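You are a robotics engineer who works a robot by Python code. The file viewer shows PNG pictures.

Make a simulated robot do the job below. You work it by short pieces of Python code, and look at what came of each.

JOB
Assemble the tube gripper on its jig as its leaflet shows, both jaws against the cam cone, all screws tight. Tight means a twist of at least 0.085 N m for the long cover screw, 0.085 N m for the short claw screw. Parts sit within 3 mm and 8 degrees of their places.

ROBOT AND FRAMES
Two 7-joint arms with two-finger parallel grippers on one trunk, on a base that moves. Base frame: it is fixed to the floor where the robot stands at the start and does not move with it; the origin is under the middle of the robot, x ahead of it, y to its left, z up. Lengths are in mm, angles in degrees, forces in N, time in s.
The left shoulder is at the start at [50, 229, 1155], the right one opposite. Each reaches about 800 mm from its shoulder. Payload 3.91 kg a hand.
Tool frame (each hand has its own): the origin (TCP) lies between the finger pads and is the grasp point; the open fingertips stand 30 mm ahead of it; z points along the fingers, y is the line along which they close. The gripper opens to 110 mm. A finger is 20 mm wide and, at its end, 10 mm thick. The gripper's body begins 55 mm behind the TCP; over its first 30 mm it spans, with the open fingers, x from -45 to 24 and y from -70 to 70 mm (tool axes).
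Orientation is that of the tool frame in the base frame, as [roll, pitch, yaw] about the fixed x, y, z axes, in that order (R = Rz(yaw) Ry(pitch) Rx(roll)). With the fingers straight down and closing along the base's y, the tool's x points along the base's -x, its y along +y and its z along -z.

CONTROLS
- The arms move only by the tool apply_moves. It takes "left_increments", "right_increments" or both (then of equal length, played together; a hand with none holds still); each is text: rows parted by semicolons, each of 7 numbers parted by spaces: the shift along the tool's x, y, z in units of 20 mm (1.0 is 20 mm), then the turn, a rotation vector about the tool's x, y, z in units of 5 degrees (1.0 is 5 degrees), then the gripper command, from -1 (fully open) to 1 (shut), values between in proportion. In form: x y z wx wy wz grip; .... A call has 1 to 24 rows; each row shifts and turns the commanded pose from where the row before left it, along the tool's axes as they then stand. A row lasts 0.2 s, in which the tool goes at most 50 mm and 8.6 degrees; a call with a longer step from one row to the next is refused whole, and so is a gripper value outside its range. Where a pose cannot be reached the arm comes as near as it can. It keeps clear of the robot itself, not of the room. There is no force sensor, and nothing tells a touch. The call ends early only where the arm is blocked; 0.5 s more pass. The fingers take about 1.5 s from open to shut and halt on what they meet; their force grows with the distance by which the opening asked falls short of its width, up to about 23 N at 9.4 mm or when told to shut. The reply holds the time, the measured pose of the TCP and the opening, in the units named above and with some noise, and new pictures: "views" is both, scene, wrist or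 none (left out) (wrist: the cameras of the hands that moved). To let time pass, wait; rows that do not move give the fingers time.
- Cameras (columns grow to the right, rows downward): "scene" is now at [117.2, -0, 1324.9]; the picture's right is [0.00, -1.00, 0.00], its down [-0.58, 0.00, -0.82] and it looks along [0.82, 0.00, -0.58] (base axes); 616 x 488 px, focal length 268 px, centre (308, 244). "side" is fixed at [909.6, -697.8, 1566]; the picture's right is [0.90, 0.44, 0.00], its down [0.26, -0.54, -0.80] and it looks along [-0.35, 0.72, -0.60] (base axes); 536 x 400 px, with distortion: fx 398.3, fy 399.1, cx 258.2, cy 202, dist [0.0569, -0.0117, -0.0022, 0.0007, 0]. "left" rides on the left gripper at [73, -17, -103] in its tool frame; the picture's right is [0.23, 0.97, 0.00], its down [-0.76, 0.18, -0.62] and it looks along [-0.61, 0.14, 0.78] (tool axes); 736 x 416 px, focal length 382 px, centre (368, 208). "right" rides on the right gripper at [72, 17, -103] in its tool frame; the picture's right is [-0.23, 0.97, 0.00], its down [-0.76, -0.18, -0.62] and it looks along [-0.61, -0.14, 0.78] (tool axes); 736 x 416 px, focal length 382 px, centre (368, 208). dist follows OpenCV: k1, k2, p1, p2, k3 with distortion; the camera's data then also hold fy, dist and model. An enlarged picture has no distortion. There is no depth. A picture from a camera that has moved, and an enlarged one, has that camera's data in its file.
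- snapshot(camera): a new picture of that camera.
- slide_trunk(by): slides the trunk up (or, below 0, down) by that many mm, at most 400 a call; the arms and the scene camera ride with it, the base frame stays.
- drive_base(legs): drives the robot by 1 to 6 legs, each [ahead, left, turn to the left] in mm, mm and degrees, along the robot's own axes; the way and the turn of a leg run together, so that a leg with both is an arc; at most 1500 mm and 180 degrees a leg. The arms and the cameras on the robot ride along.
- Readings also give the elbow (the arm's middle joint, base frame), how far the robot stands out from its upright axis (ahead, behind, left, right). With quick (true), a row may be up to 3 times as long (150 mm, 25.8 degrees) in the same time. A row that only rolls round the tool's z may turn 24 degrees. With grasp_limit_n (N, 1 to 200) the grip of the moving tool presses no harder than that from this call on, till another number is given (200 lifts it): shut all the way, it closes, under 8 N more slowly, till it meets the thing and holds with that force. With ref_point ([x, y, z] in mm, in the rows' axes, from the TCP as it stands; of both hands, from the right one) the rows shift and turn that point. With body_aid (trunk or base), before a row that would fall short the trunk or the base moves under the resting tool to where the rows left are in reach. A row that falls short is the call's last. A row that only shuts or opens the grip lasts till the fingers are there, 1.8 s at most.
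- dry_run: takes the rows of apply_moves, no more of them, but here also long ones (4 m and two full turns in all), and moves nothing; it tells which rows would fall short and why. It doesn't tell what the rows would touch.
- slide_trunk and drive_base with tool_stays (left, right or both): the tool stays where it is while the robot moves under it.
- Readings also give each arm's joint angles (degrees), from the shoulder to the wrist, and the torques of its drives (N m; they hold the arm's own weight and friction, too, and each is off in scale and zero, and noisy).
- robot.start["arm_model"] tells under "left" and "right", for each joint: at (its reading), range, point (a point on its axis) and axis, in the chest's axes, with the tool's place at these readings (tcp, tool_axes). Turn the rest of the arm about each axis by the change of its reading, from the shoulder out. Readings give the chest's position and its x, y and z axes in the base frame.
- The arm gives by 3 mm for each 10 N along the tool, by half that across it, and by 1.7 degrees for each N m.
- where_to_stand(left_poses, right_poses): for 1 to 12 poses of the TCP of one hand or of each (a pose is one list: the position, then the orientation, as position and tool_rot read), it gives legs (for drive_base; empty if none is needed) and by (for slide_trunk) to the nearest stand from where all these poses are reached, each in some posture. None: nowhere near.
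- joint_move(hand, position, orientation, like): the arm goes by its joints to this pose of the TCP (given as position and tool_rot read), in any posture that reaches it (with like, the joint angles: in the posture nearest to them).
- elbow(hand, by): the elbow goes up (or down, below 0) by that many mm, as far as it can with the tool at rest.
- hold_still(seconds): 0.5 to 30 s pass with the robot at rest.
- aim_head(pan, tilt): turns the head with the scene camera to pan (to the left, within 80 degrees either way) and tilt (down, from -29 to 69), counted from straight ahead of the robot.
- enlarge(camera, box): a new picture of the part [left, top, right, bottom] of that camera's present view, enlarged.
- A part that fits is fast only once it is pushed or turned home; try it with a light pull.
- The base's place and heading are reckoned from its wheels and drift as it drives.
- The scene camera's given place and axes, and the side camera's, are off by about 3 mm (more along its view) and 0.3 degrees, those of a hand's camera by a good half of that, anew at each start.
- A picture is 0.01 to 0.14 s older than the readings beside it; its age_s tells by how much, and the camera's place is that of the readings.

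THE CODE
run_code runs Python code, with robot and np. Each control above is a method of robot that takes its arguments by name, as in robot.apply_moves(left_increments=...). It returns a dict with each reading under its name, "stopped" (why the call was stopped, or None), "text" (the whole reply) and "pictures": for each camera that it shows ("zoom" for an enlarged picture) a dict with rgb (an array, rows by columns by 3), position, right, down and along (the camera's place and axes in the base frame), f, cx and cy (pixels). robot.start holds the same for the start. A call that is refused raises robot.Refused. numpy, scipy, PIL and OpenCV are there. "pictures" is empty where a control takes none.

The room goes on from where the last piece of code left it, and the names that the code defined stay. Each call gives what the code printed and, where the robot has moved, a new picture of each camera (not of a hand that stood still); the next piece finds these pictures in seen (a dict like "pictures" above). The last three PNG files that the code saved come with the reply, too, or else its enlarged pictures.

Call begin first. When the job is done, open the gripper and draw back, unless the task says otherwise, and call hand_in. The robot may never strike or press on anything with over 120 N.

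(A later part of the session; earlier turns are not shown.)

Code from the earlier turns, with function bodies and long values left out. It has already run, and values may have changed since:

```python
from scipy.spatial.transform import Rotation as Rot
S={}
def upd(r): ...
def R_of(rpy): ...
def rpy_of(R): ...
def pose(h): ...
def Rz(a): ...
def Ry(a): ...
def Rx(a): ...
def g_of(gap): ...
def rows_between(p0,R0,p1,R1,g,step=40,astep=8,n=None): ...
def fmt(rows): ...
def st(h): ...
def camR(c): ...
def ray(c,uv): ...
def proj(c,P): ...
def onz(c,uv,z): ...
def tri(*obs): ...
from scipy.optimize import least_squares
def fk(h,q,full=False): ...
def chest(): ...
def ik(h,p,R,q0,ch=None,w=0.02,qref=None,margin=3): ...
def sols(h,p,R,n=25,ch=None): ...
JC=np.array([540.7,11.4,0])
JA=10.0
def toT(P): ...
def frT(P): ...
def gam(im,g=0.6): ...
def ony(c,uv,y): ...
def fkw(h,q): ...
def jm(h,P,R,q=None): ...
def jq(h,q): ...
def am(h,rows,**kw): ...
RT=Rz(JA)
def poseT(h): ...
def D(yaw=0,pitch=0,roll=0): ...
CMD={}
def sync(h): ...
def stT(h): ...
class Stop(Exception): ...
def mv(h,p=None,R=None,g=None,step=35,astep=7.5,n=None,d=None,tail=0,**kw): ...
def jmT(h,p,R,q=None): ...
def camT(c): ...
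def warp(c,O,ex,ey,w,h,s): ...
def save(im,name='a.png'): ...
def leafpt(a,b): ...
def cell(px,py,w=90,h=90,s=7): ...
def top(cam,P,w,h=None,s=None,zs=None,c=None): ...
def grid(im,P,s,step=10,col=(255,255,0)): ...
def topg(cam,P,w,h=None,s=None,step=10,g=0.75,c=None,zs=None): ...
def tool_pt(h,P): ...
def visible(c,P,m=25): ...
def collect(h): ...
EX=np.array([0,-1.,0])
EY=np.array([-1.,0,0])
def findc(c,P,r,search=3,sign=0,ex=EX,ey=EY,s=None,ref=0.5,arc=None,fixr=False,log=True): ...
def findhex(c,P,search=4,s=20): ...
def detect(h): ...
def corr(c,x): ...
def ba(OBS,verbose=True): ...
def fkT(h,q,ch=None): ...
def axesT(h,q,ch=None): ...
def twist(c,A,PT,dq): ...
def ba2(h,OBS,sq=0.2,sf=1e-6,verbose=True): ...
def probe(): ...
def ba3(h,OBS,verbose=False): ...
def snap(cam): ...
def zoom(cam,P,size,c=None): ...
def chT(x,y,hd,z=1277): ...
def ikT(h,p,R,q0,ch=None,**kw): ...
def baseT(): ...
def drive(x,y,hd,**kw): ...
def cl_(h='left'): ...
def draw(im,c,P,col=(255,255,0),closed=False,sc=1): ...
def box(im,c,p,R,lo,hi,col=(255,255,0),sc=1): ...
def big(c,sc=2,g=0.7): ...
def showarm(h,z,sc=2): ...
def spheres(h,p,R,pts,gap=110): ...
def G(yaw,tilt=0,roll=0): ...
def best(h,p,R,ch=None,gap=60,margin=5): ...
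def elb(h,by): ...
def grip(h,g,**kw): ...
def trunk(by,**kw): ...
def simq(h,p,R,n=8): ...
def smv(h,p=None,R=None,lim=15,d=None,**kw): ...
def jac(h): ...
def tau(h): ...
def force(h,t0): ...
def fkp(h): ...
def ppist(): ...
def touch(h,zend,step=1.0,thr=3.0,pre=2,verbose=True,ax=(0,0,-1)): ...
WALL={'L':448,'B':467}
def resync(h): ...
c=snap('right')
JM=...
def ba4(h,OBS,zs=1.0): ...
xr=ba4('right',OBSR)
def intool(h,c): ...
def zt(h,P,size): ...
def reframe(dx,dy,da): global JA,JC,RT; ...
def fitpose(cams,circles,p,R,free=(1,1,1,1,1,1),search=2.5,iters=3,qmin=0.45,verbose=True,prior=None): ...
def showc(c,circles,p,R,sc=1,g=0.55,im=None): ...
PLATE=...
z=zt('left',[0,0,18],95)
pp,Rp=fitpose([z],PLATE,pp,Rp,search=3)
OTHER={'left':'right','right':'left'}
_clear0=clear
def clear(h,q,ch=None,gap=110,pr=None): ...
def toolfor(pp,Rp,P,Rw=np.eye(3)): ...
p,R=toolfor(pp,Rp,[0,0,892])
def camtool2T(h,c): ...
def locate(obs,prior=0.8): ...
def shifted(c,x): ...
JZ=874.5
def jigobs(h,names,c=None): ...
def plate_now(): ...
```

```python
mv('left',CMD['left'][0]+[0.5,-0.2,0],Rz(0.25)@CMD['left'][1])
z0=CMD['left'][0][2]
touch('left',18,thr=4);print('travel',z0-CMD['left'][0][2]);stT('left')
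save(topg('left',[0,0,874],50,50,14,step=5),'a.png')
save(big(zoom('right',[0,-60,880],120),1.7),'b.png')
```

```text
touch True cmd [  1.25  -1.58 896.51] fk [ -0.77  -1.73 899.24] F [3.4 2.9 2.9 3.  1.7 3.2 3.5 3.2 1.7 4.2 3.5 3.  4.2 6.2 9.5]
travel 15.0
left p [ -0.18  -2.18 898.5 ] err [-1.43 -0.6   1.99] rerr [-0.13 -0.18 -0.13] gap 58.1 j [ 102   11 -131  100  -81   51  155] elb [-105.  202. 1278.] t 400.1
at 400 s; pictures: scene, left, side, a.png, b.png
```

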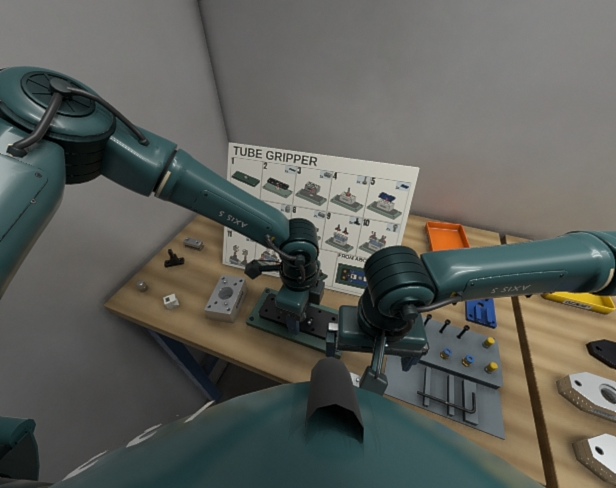

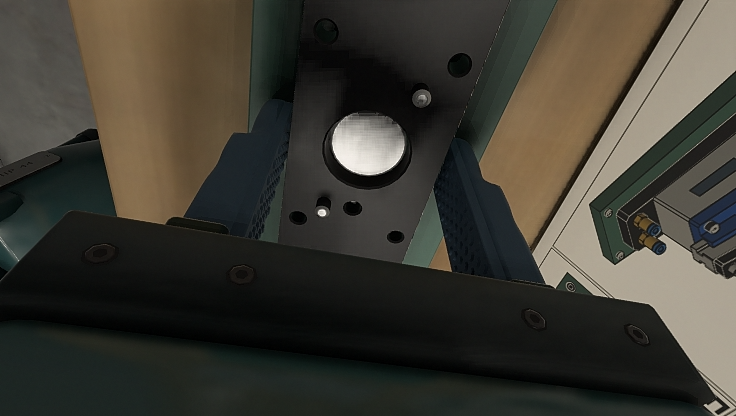

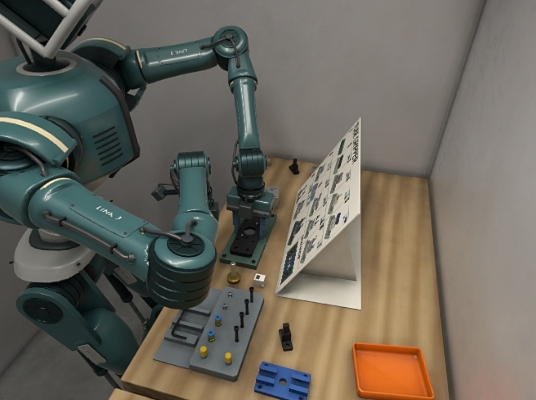

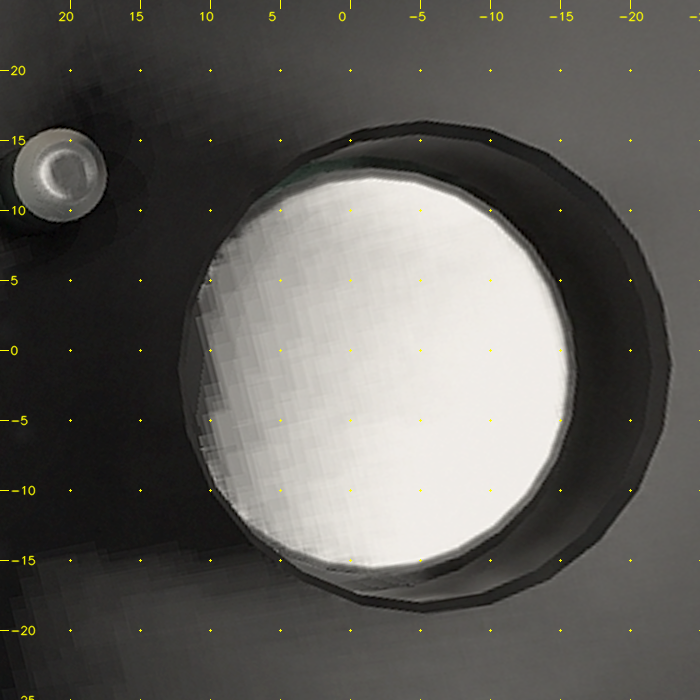

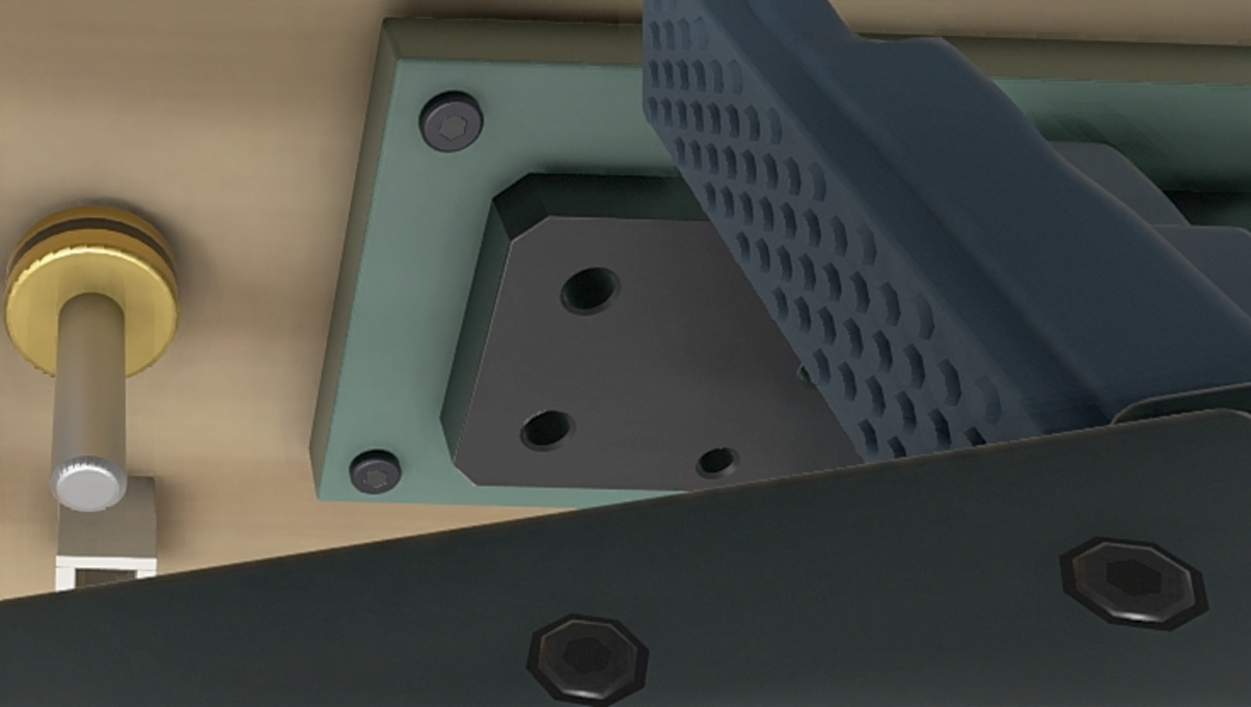

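```python
t0=tau('left')
for i in range(3): mv('left',d=[0,0,-1]);print(fkp('left'),force('left',t0))
mv('left',d=[0,0,4.5]);print(fkp('left'),force('left',t0))
grip('left',g_of(76));smv('left',d=[0,0,75],step=20)
smv('right',[-80,-230,1020],G(0))
c=snap('left');save(topg('left',[0,0,880],190,80,6.5,zs=140),'a.png')
PLT=[((0,0,0),16.3,0)]+[((a,b,0),3.75,-1) for a in (21.5,-21.5) for b in (38,-38)]+[((a,-70,0),4.7,-1) for a in (15,-15)]
print(fitpose(lambda P,r:zoom('left',P,max(30,3*r),c),PLT,[0,0,880],np.eye(3)))
print(locate(jigobs('left',['s3','s4'],c)))
```

```text
[ -0.43  -1.42 899.33] [-0.19 -1.2   1.85]
[ -0.16  -1.66 899.39] [-2.14 -1.89  2.68]
[  0.05  -2.88 898.  ] [-2.36 -1.3   5.1 ]
[  0.83  -2.05 898.4 ] [ 1.09 -3.71 -8.95]
gap 76.1 
left p [  0.62  -0.28 973.1 ] err [-0.62  1.3   0.09] rerr [ 0.07 -0.18  0.07] gap 76.1 j [ 111   15 -126  105  -74   58  153] elb [-124.  216. 1320.] t 404.3 
REFUSE [ 87.  49. -91. 143. -93.  90. -69.] 2.8 {'leaf': (189, 'fing'), 'wallL': (527, 'fing'), 'wallB': (375, 'upper'), 'other': (64, 'body/back')}
Traceback (most recent call last):
  File "code81", line 5, in <module>
    smv('right',[-80,-230,1020],G(0))
    ~~~^^^^^^^^^^^^^^^^^^^^^^^^^^^^^^
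  File "code45", line 15, in smv
    print('REFUSE',np.round(q),round(e,1),c);raise Stop()
                                             ^^^^^^^^^^^^
Stop
at 404 s; pictures: scene, left, side
```

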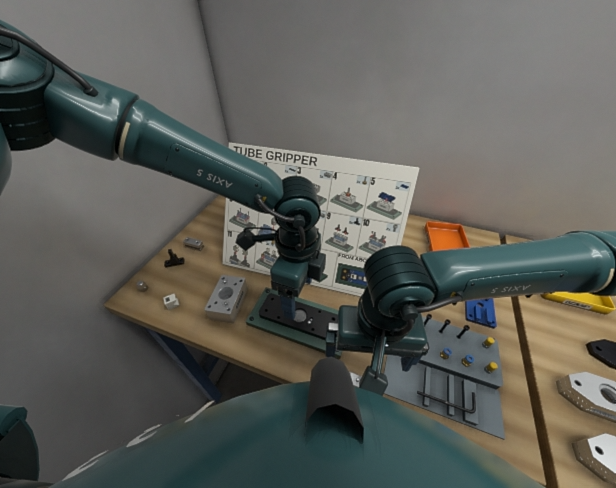

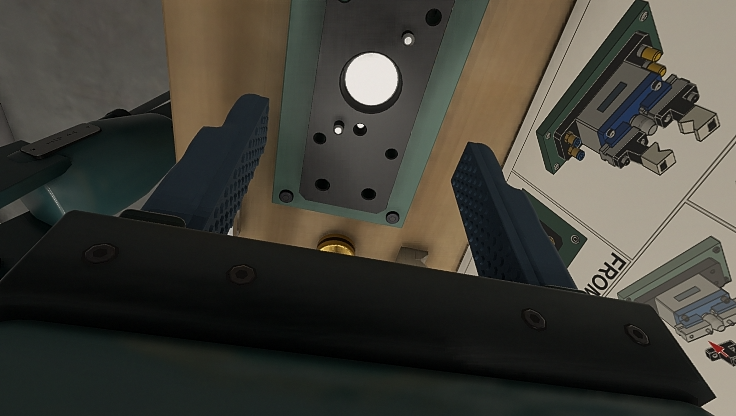

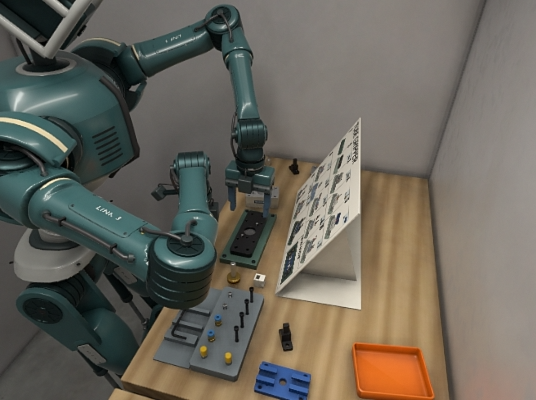

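```python
c=snap('left');save(topg('left',[0,0,880],190,80,6.5,zs=140),'a.png')
PLT=[((0,0,0),16.3,0)]+[((a,b,0),3.75,-1) for a in (21.5,-21.5) for b in (38,-38)]+[((a,-70,0),4.7,-1) for a in (15,-15)]
print(fitpose(lambda P,r:zoom('left',P,max(30,3*r),c),PLT,[0,0,880],np.eye(3)))
print(locate(jigobs('left',['s3','s4'],c)))
for P in ([12,27,888],[-12,-27,888],[0,-27,874]): print(findc(zoom('left',P,25,c),P,1.75,3,+1))
smv('left',[-10,90,1010],G(225));smv('left',[-12,170,1000],G(180))
save(topg('left',[-12,170,890],130,130,6),'b.png')
```

```text
fit [ -2.04  -0.52 879.29] [0.07 0.21 0.32] n 6 res [-0.12 -0.35  0.04  0.06  0.01  0.01  0.01  0.04  0.   -0.01  0.01  0.01]  [0 r16.35 q0.54] [1 r3.87 q1.00] [2 r3.86 q1.00] [4 r3.86 q1.00] [5 r4.85 q1.00] [6 r4.86 q1.00]
(array([ -2.04,  -0.52, 879.29]), array([[ 1.  , -0.01,  0.  ],
       [ 0.01,  1.  , -0.  ],
       [-0.  ,  0.  ,  1.  ]]))
(array([ 1.63, -0.24,  0.32]), array([-0.02,  0.16,  0.03, -0.15]))
(array([  9.32,  26.78, 888.  ]), np.float64(1.765114803089772), 0.5555555555555556)
(array([-13.89, -26.63, 888.  ]), np.float64(1.589465547335299), 0.7)
(array([ -1.81, -26.99, 874.  ]), np.float64(2.1791954885612754), 0.4666666666666667)
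left p [ -11.79   90.2  1010.3 ] err [-1.79  0.2   0.3 ] rerr [-0.35 -0.07 -0.05] gap 76.1 j [ 114   34 -124  112  -77   65   98] elb [-192.  301. 1323.] t 406.2 
left p [-13.66 169.38 999.9 ] err [-1.66 -0.62 -0.1 ] rerr [-0.3  -0.1   0.05] gap 76.1 j [ 112   47 -124  110  -81   68   41] elb [-239.  340. 1295.] t 408.1 
    {'leaf': (122, 'cam'), 'wallL': (41, 'upper'), 'wallB': (378, 'cam'), 'other': (206, 'body/fing')}
at 408 s; pictures: scene, left, side, a.png, b.png
```

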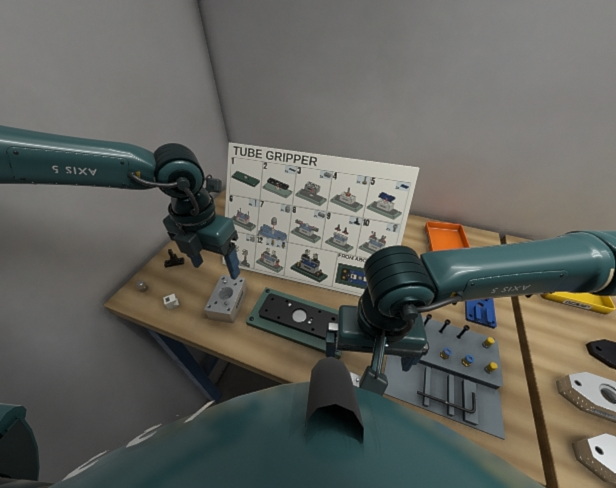

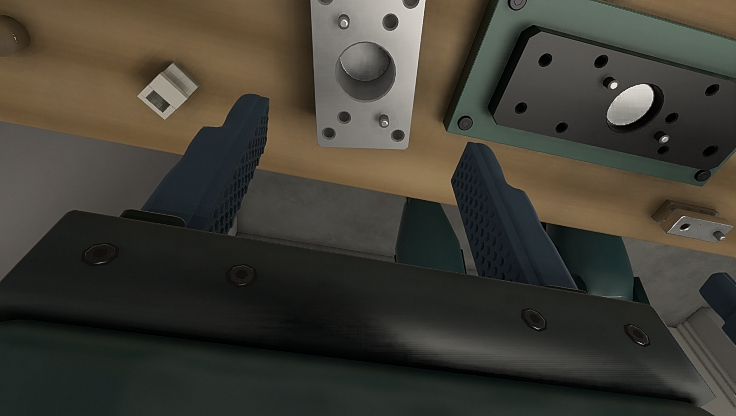

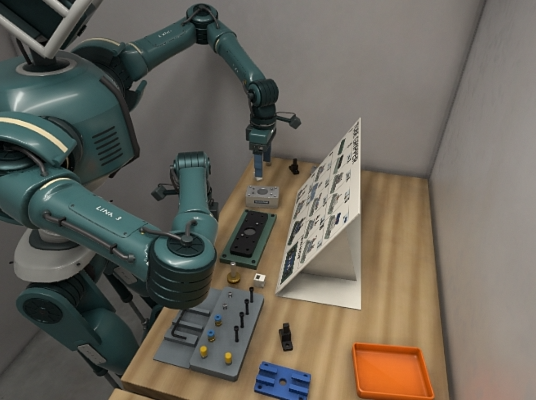

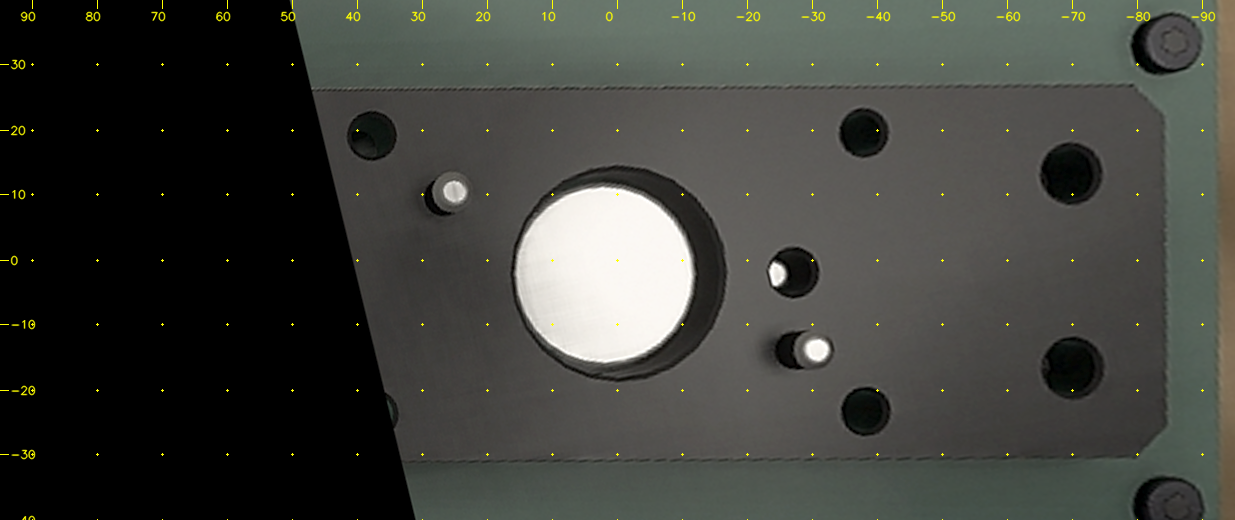

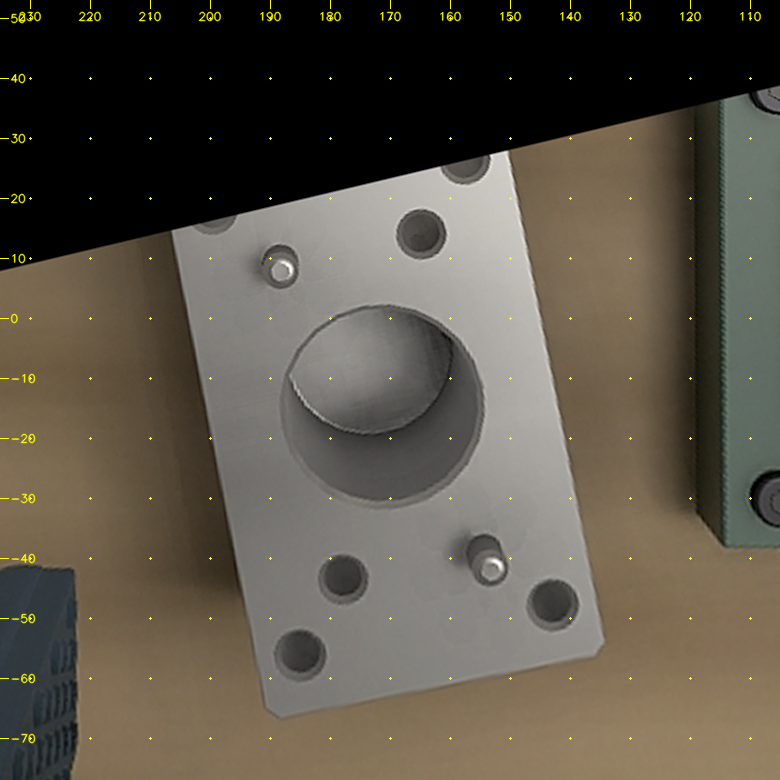

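```python
BODY=[((0,0,0),17.0,0)]+[((a,b,0),4.3,-1) for a in (21.5,-21.5) for b in (38,-38)]+[((11.7,26.8,0),4.1,-1),((-11.7,-26.8,0),4.1,-1)]
c=snap('left');pb,Rb=fitpose(lambda P,r:zoom('left',P,max(30,3*r),c),BODY,[-14.6,171.3,890],Rz(101),free=(1,1,1,0,0,1))
smv('left',[-15,165,1000],G(100));smv('left',[-14,171,990],G(11))
c=snap('left');pb2,Rb2=fitpose(lambda P,r:zoom('left',P,max(30,3*r),c),BODY,pb,Rb,free=(1,1,1,0,0,1))
save(showc(zoom('left',pb2,110),BODY,pb2,Rb2,1.5))
```

```text
fit [-14.58 171.3  890.64] [  0.     0.   101.06] n 5 res [ 0.04 -0.06 -0.14  0.01  0.04  0.15  0.22 -0.17 -0.16  0.05]  [0 r17.01 q0.82] [1 r4.35 q0.86] [3 r4.35 q1.00] [5 r4.20 q0.98] [6 r4.20 q1.00]
left p [ -16.52  164.77 1000.3 ] err [-1.52 -0.23  0.3 ] rerr [-0.    0.   -0.15] gap 76.1 j [ 109   47 -120  110  -83   71  -37] elb [-240.  343. 1287.] t 410.7 
    {'leaf': (105, 'fing'), 'wallL': (39, 'upper'), 'wallB': (425, 'body'), 'other': (185, 'cam/body')}
left p [-14.94 171.5  991.1 ] err [-0.94  0.5   1.1 ] rerr [-0.12  0.08 -0.05] gap 76.1 j [ 106   48 -119  110  -85   71 -127] elb [-238.  347. 1275.] t 413.6 
    {'leaf': (132, 'fing'), 'wallL': (36, 'upper'), 'wallB': (431, 'back'), 'other': (205, 'body/fing')}
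fit [-14.25 169.72 890.23] [  0.     0.   101.03] n 6 res [-0.01 -0.01  0.07 -0.05 -0.    0.04 -0.06  0.02 -0.3   0.09  0.3  -0.1 ]  [0 r17.07 q0.86] [1 r4.37 q0.88] [2 r4.36 q0.96] [4 r4.37 q1.00] [5 r4.22 q0.81] [6 r4.21 q1.00]
at 414 s; pictures: scene, left, side, a.png
```

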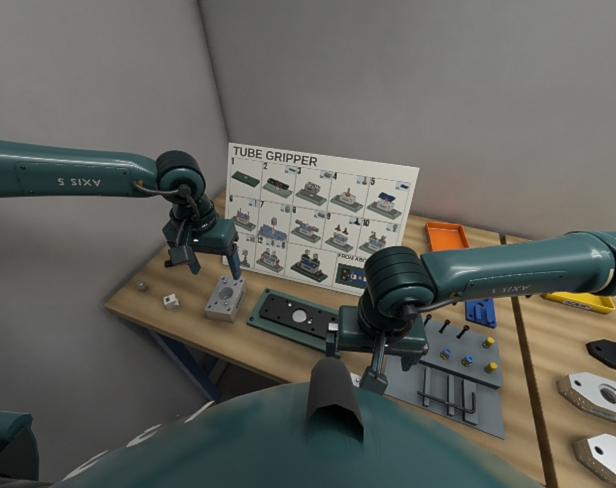

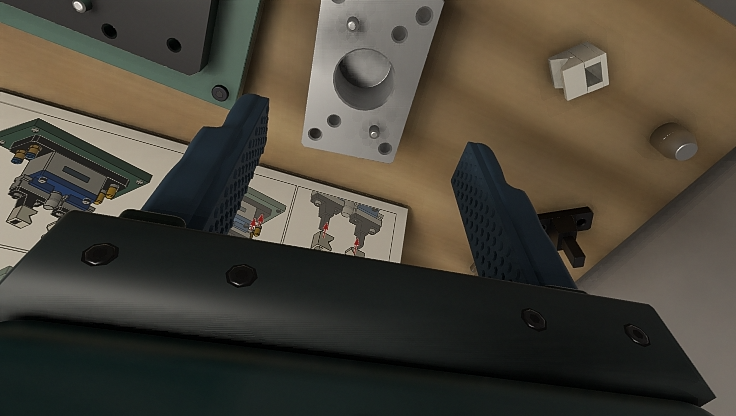

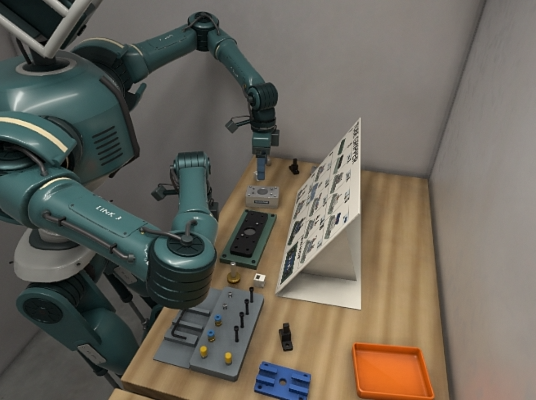

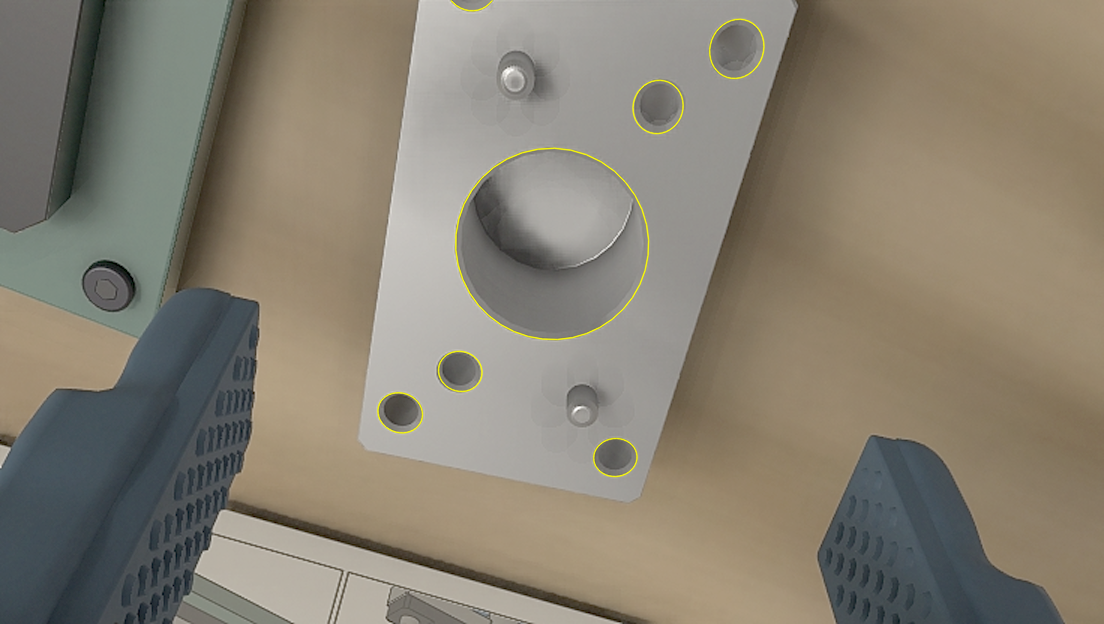

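```python
BODY=[((0,0,0),17.05,0)]+[((a,b,0),4.35,-1) for a in (21.5,-21.5) for b in (38,-38)]+[((12,27,0),4.2,-1),((-12,-27,0),4.2,-1)]
R=G(11.05);smv('left',[-13.8,170.4,935],R,step=20);smv('left',[-13.8,170.4,903],R,step=12)
grip('left',1);stT('left');PG=fkp('left');print(PG)
smv('left',d=[0,0,50],step=12)
pb,Rb=fitpose(lambda P,r:zt('left',P,max(30,3*r)),BODY,[0,0,13],G(270).T,search=3)
save(showc(zt('left',[0,0,13],100),BODY,pb,Rb,1.5))
```

```text
left p [-15.49 170.58 936.1 ] err [-1.69  0.18  1.1 ] rerr [-0.12  0.08 -0.1 ] gap 76.1 j [ 101   47 -120  108  -90   66 -126] elb [-230.  344. 1246.] t 414.6 
    {'leaf': (106, 'fing'), 'wallL': (38, 'upper'), 'wallB': (432, 'back'), 'other': (199, 'cam/fing')}
left p [-15.88 170.04 902.9 ] err [-2.08 -0.36 -0.1 ] rerr [-0.14  0.18 -0.1 ] gap 76.1 j [  96   45 -122  105  -93   62 -125] elb [-220.  343. 1232.] t 415.7 
    {'leaf': (92, 'fing'), 'wallL': (42, 'upper'), 'wallB': (431, 'back'), 'other': (197, 'cam/fing')}
gap 57.8 
left p [-15.79 170.02 902.7 ] err [-1.99 -0.38 -0.3 ] rerr [-0.14  0.18 -0.  ] gap 57.8 j [  96   45 -122  105  -93   62 -125] elb [-216.  340. 1234.] t 417.2 
[-14.96 169.99 903.29]
left p [-14.46 170.72 953.4 ] err [-0.66  0.32  0.4 ] rerr [-0.14  0.18 -0.1 ] gap 57.8 j [ 102   48 -119  108  -89   68 -126] elb [-234.  342. 1255.] t 418.7 
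    {'leaf': (114, 'fing'), 'wallL': (36, 'upper'), 'wallB': (431, 'back'), 'other': (202, 'cam/fing')}
fit [-1.48 -0.1  13.9 ] [179.81  -0.07  89.98] n 6 res [-0.05  0.02  0.01  0.   -0.01 -0.01  0.01 -0.02 -0.    0.02  0.05 -0.02]  [0 r17.08 q0.70] [1 r4.36 q0.72] [2 r4.31 q0.61] [3 r4.37 q0.80] [4 r4.29 q0.60] [5 r4.13 q0.41] [6 r4.10 q0.62]
at 419 s; pictures: scene, left, side, a.png
```

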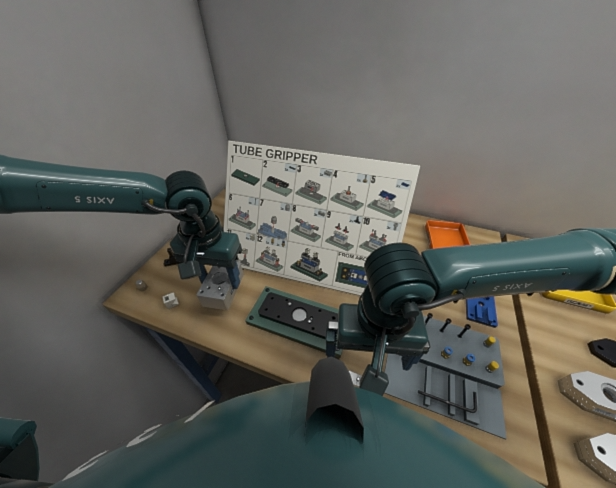

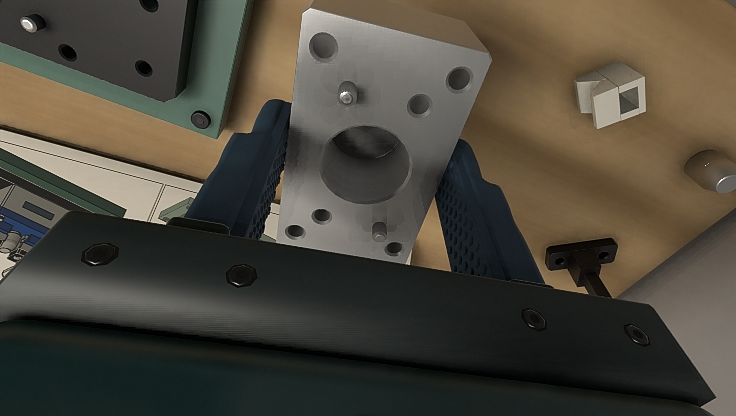

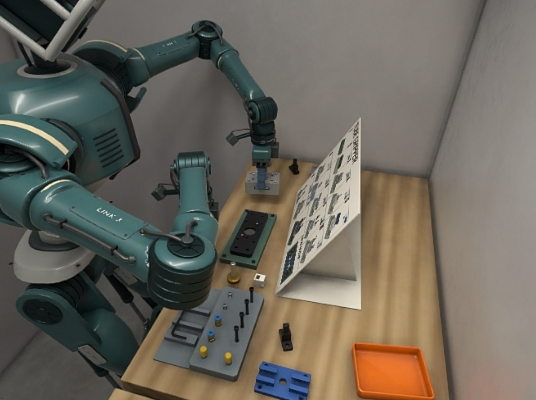

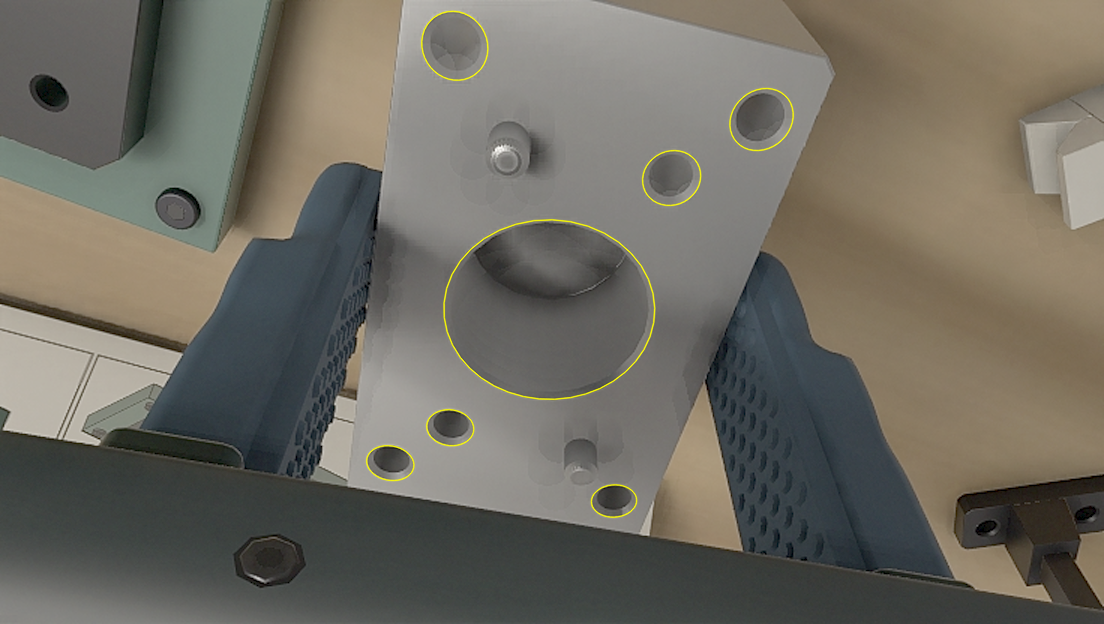

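```python
def viewer(h,P,yaw,tilt,L=115,roll=0):
    R=G(yaw,tilt,roll);return np.array(P,float)-L*R[:,2],R
PL=np.array([-2.0,-0.5,879.5]);RL=Rz(0.3)
p,R=toolfor(pb,Rb,PL+[0,0,40.3+12],RL);print(p)
smv('left',[-20,130,1000],G(100),step=20,astep=6);smv('left',[-15,70,1000],G(190),step=20,astep=6);smv('left',p+[0,0,40],R,step=20,astep=6);smv('left',p,R,step=12)
pv,Rv=viewer('right',[-15,-45,890],50,35,120);print(pv);smv('right',pv+[0,0,20],Rv);smv('right',pv,Rv)
upd(robot.hold_still(seconds=0.5))
print(fitpose(lambda P,r:zt('left',P,max(30,3*r)),BODY,pb,Rb,search=2)[0],fkp('left'),poseT('left')[0],camtool2T('left',snap('left'))[0])
save(big(zoom('right',[-15,-45,890],90),1.7),'b.png')
```

```text
[ -1.92   0.94 945.7 ]
left p [-22.79 129.21 999.  ] err [-2.79 -0.79 -1.  ] rerr [-0.21  0.06 -0.15] gap 57.8 j [ 108   44 -118  113  -83   71  -31] elb [-220.  332. 1284.] t 422.1 
    {'leaf': (119, 'fing'), 'wallL': (48, 'upper'), 'wallB': (429, 'body'), 'other': (153, 'cam/body')}
left p [ -16.91   70.15 1000.5 ] err [-1.91  0.15  0.5 ] rerr [-0.39 -0.07 -0.15] gap 57.8 j [ 110   33 -119  113  -80   67   68] elb [-183.  297. 1302.] t 425.8 
left p [ -1.61  -0.33 986.1 ] err [ 0.31 -1.27  0.4 ] rerr [-0.29  0.17 -0.03] gap 57.8 j [ 111   18 -122  108  -77   61  155] elb [-131.  228. 1315.] t 429.0 
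left p [ -4.36   0.82 946.2 ] err [-2.44 -0.12  0.5 ] rerr [-0.29  0.07 -0.24] gap 57.8 j [ 107   16 -125  106  -81   57  156] elb [-124.  224. 1296.] t 430.3 
[-59.24 -97.73 988.3 ]
right p [ -58.56  -97.18 1009.1 ] err [0.69 0.55 0.8 ] rerr [ 0.05 -0.25  0.23] gap 109.8 j [  86   31 -101  143 -137   79  -96] elb [  41. -427. 1198.] t 432.1 
    {'leaf': (156, 'fing'), 'wallL': (476, 'fing'), 'wallB': (370, 'upper'), 'other': (41, 'fing/body')}
right p [-58.73 -98.87 987.6 ] err [ 0.52 -1.15 -0.7 ] rerr [-0.08  0.06  0.15] gap 109.8 j [  84   31 -104  142 -142   78  -96] elb [  43. -428. 1182.] t 432.7 
fit [-1.52 -0.04 14.03] [179.76  -0.02  89.96] n 5 res [ 0.    0.01 -0.   -0.01 -0.01  0.   -0.   -0.    0.   -0.  ]  [0 r17.09 q0.80] [1 r4.37 q1.00] [2 r4.34 q0.89] [3 r4.32 q0.37] [4 r4.34 q0.89] [5 r4.16 q0.34] [6 r4.20 q0.78]
[-1.52 -0.04 14.03] [ -4.49  -0.42 946.23] [ -4.38   0.72 946.5 ] [ -4.31  -0.08 947.1 ]
at 433 s; pictures: scene, right, left, side, b.png
```

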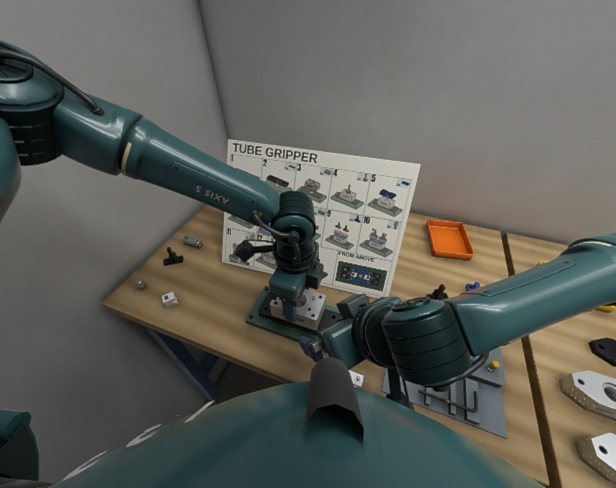

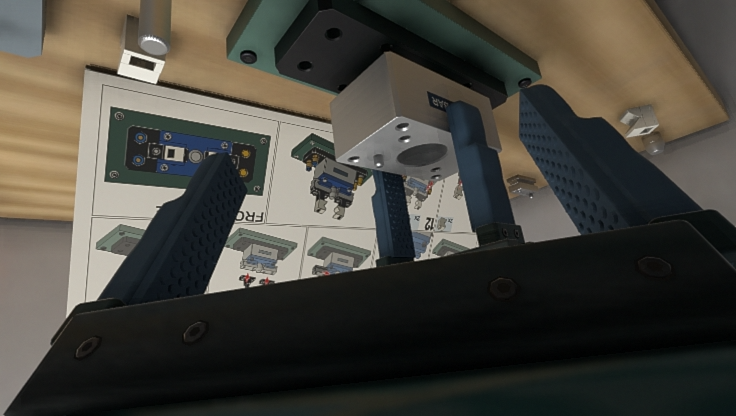

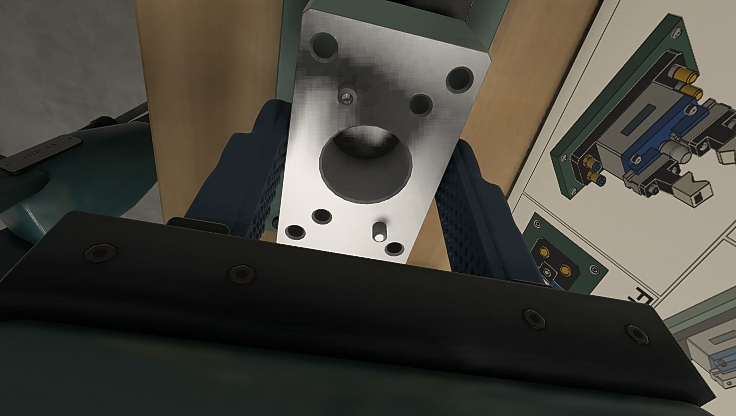

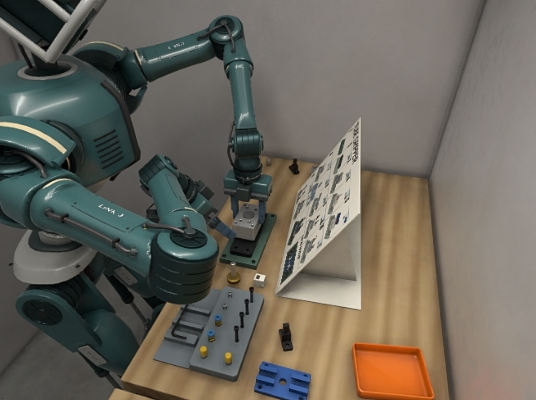

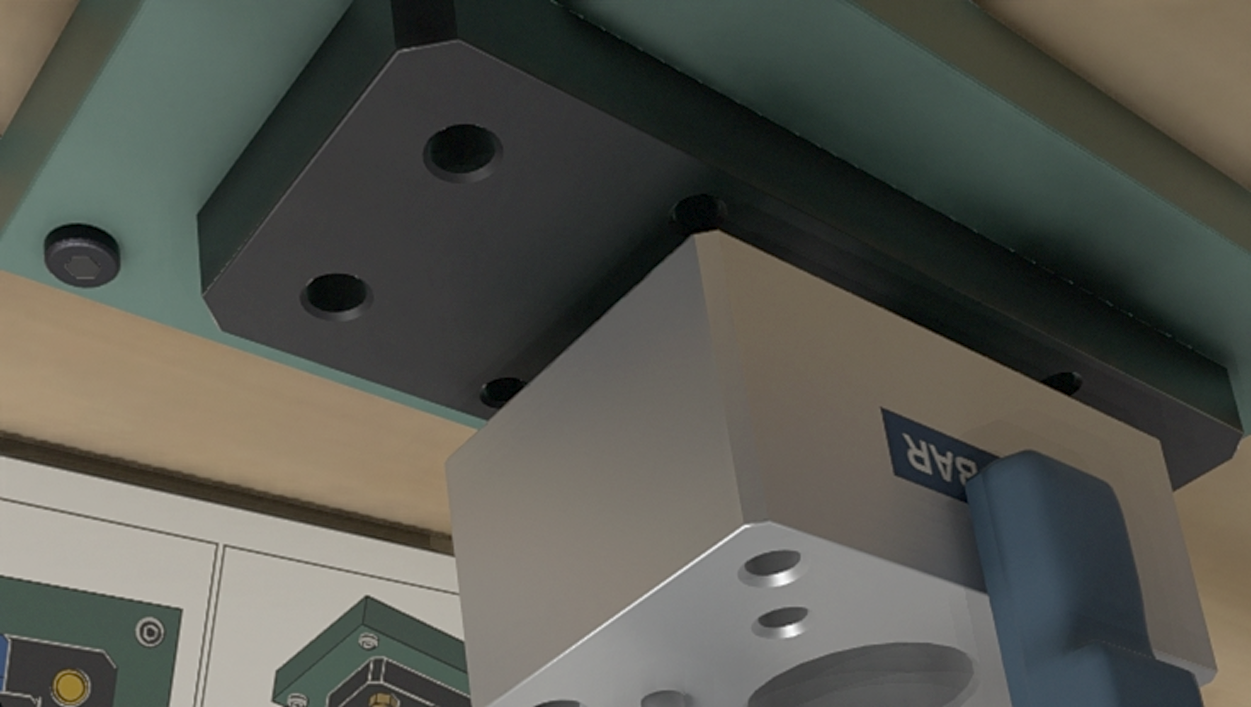

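```python
def est(h):
    c=snap(h);pc,Rc=camtool2T(h,c);return (fkp(h)*1.2+poseT(h)[0]+pc)/3.2,Rc
def fine(h,p,R,tol=0.45,n=4,axes=(1,1,1)):
    for i in range(n):
        pe,Re=est(h);e=(np.array(p)-pe)*np.array(axes);dR=R@Re.T;a=np.degrees(np.linalg.norm(Rot.from_matrix(dR).as_rotvec()))
        if np.linalg.norm(e)<tol and a<0.25: break
        mv(h,CMD[h][0]+e*(1 if i==0 else 0.8),(dR if a>0.15 else np.eye(3))@CMD[h][1],tail=1)
    pe,Re=est(h);print('fine',h,'err',pe-p,np.degrees(Rot.from_matrix(Re@R.T).as_rotvec()))
def upright(z,P,size,W=1000,H=700):
    a=np.array(P,float)-z['position'];d=np.linalg.norm(a);a/=d;r=np.cross(a,[0,0,1.]);r/=np.linalg.norm(r);dn=np.cross(a,r)
    s=H/size;im=warp(z,P,r,dn,W/s+1e-6,H/s+1e-6,s)
    return {'rgb':im,'position':z['position'],'right':r,'down':dn,'along':a,'f':s*d,'cx':W/2,'cy':H/2}
def view(cam,P,size,W=1000,H=700,c=None): return upright(zoom(cam,P,size*1.25,c),P,size,W,H)
def circobs(h,circles,p,R,c,search=2.5,qmin=0.5):
    obs=[]
    for C,r,sg in circles:
        P=R@np.array(C,float)+p
        if not visible(c,P,8): continue
        z=zoom(h,P,max(25,3*r),c);Cf,rf,q=findc(z,P,r,search,sg,ex=R@EX,ey=R@EY,ref=0.35)
        if q>qmin and abs(rf-r)<0.35: obs.append((z,proj(z,Cf),P))
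    return obs
PLT=[((a,b,0),3.86,-1) for a in (21.5,-21.5) for b in (38,-38)]+[((a,-70,0),4.85,-1) for a in (15,-15)]+[((a,70,0),3.86,-1) for a in (15,-15)]
fine('left',p,R)
def body_rel():
    c=snap('right');ob=circobs('right',PLT[4:6],PL,RL,c);x,res=locate(ob);print(len(ob),x,res)
    pe,Re=est('left');Pb=pe+Re@pb;Rw=Re@Rb
    ob2=circobs('right',BODY,Pb,Rw,shifted(c,x),search=3);ob2=[(shifted(z,x),uv,P) for z,uv,P in ob2]
    y,res=locate(ob2,prior=1.0);print(len(ob2),'body by kin',Pb-PL,'by right cam',Pb-y-PL,res)
    v=upright(shifted(zoom('right',[-10,-35,900],110,c),x),[-10,-35,900],90)
    im=showc(v,BODY,Pb-y,Rw);showc(v,PLT,PL,RL,im=im);save(im)
body_rel()
```

```text
fine left err [ 0.06  0.03 -0.05] [-0.04  0.07  0.23]
0 [0. 0. 0.] []
0 body by kin [ 0.05  0.02 52.25] by right cam [ 0.05  0.02 52.25] []
at 434 s; pictures: scene, side, a.png
```

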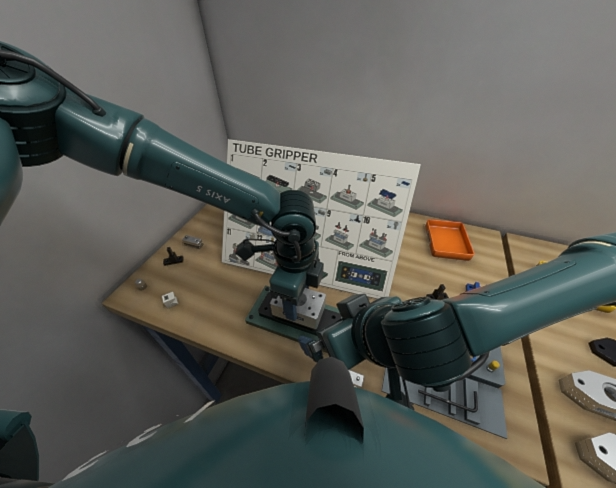

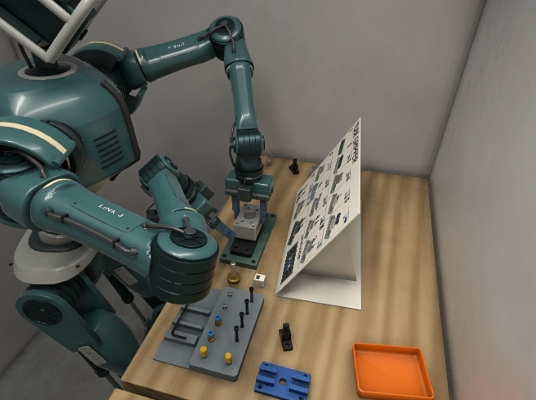

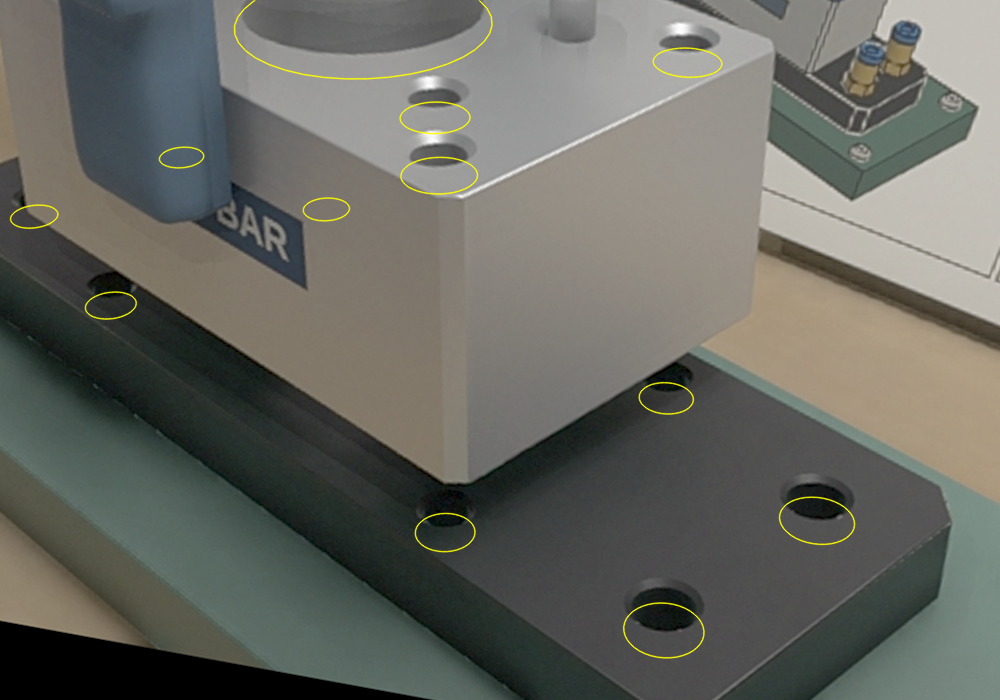

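```python
z0=est('left')[0][2]
touch('left',16,thr=8);print('travel',z0-est('left')[0][2]);stT('left')
save(gam(view('right',[-10,-35,900],90)['rgb']))
```

```text
touch True cmd [  0.13   1.88 928.93] fk [ -1.68   0.46 933.68] F [ 2.3  1.7  2.1  1.4  1.4  2.3  1.8  1.9  0.2  2.7  2.3  1.1  2.3  5.8  8.7 11.5]
travel 12.143073074255653
left p [ -0.76   2.47 932.8 ] err [-0.89  0.59  3.87] rerr [-0.28  0.09 -0.34] gap 57.8 j [ 106   16 -126  105  -82   56  157] elb [-120.  223. 1287.] t 441.7
at 442 s; pictures: scene, left, side, a.png
```

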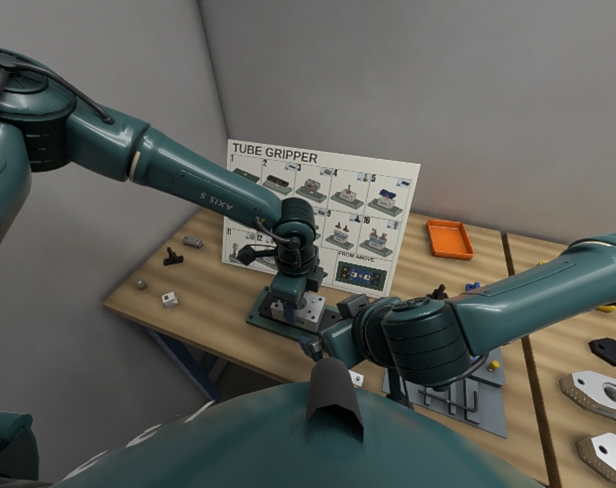

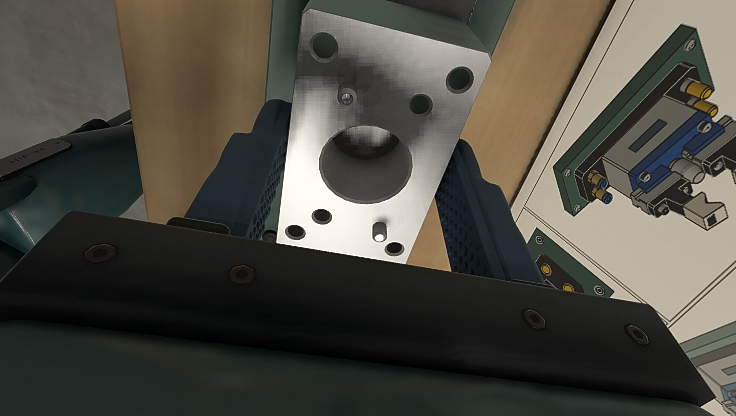

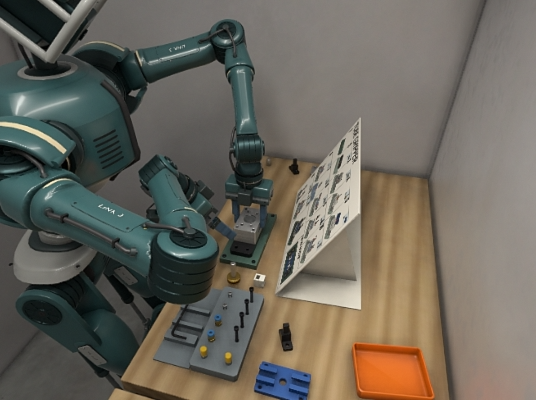

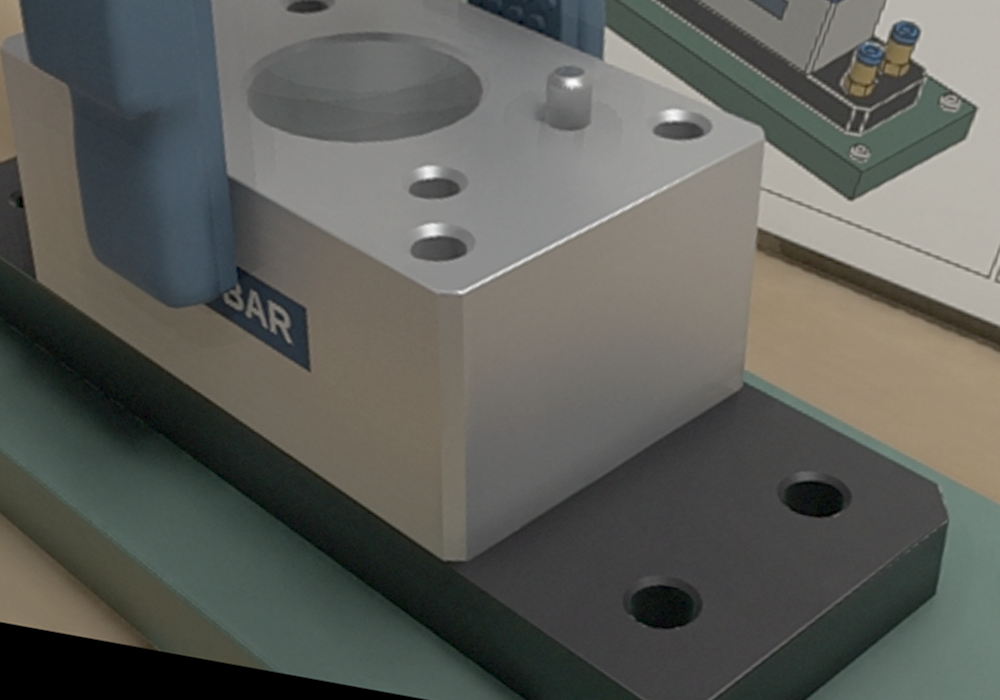

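```python
mv('left',d=[0,0,3]);grip('left',g_of(76));smv('left',d=[0,0,60],step=20)
upd(robot.hold_still(seconds=0.5));resync('left')
def partT(h,model,p,R,free=(1,1,1,0,0,1),**kw):
    "fit a resting part; the camera is set to the averaged tool estimate"
    pe,Re=est(h);c=snap(h);x=pe-camtool2T(h,c)[0]
    return fitpose(lambda P,r:shifted(zoom(h,P,max(30,3*r),c),x),model,p,R,free=free,**kw)
PB,RB=partT('left',BODY,[-2,-0.5,919.8],np.eye(3))
smv('right',[-40,-200,1030],G(20,15));smv('right',[60,-330,1040],G(0))
smv('left',[0,-70,1020],G(200));smv('left',[0,-145,990],G(180))
save(topg('left',[0,-147,863],70,70,10,step=5),'a.png')
```

```text
gap 75.7 
left p [  0.33   1.69 992.9 ] err [ 0.2  -0.19  0.97] rerr [-0.28  0.09 -0.34] gap 75.7 j [ 112   18 -121  107  -76   62  154] elb [-135.  233. 1318.] t 445.2 
fit [ -1.25  -0.68 919.87] [0.   0.   0.54] n 7 res [ 0.    0.02 -0.    0.01  0.01  0.01 -0.02 -0.01  0.01 -0.02  0.    0.   -0.   -0.01]  [0 r17.08 q1.00] [1 r4.37 q1.00] [2 r4.36 q0.84] [3 r4.37 q0.71] [4 r4.36 q0.90] [5 r4.22 q1.00] [6 r4.21 q1.00]
REFUSE [  96.   45.  -97.  143. -104.   86.  -85.] 2.7 {'leaf': (149, 'fing'), 'wallL': (486, 'fing'), 'wallB': (372, 'upper'), 'other': (55, 'fing/fing')}
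Traceback (most recent call last):
  File "code88", line 8, in <module>
    smv('right',[-40,-200,1030],G(20,15));smv('right',[60,-330,1040],G(0))
    ~~~^^^^^^^^^^^^^^^^^^^^^^^^^^^^^^^^^^
  File "code45", line 15, in smv
    print('REFUSE',np.round(q),round(e,1),c);raise Stop()
                                             ^^^^^^^^^^^^
Stop
at 446 s; pictures: scene, left, side, 898_zoom.png, 899_zoom.png, 900_zoom.png
```

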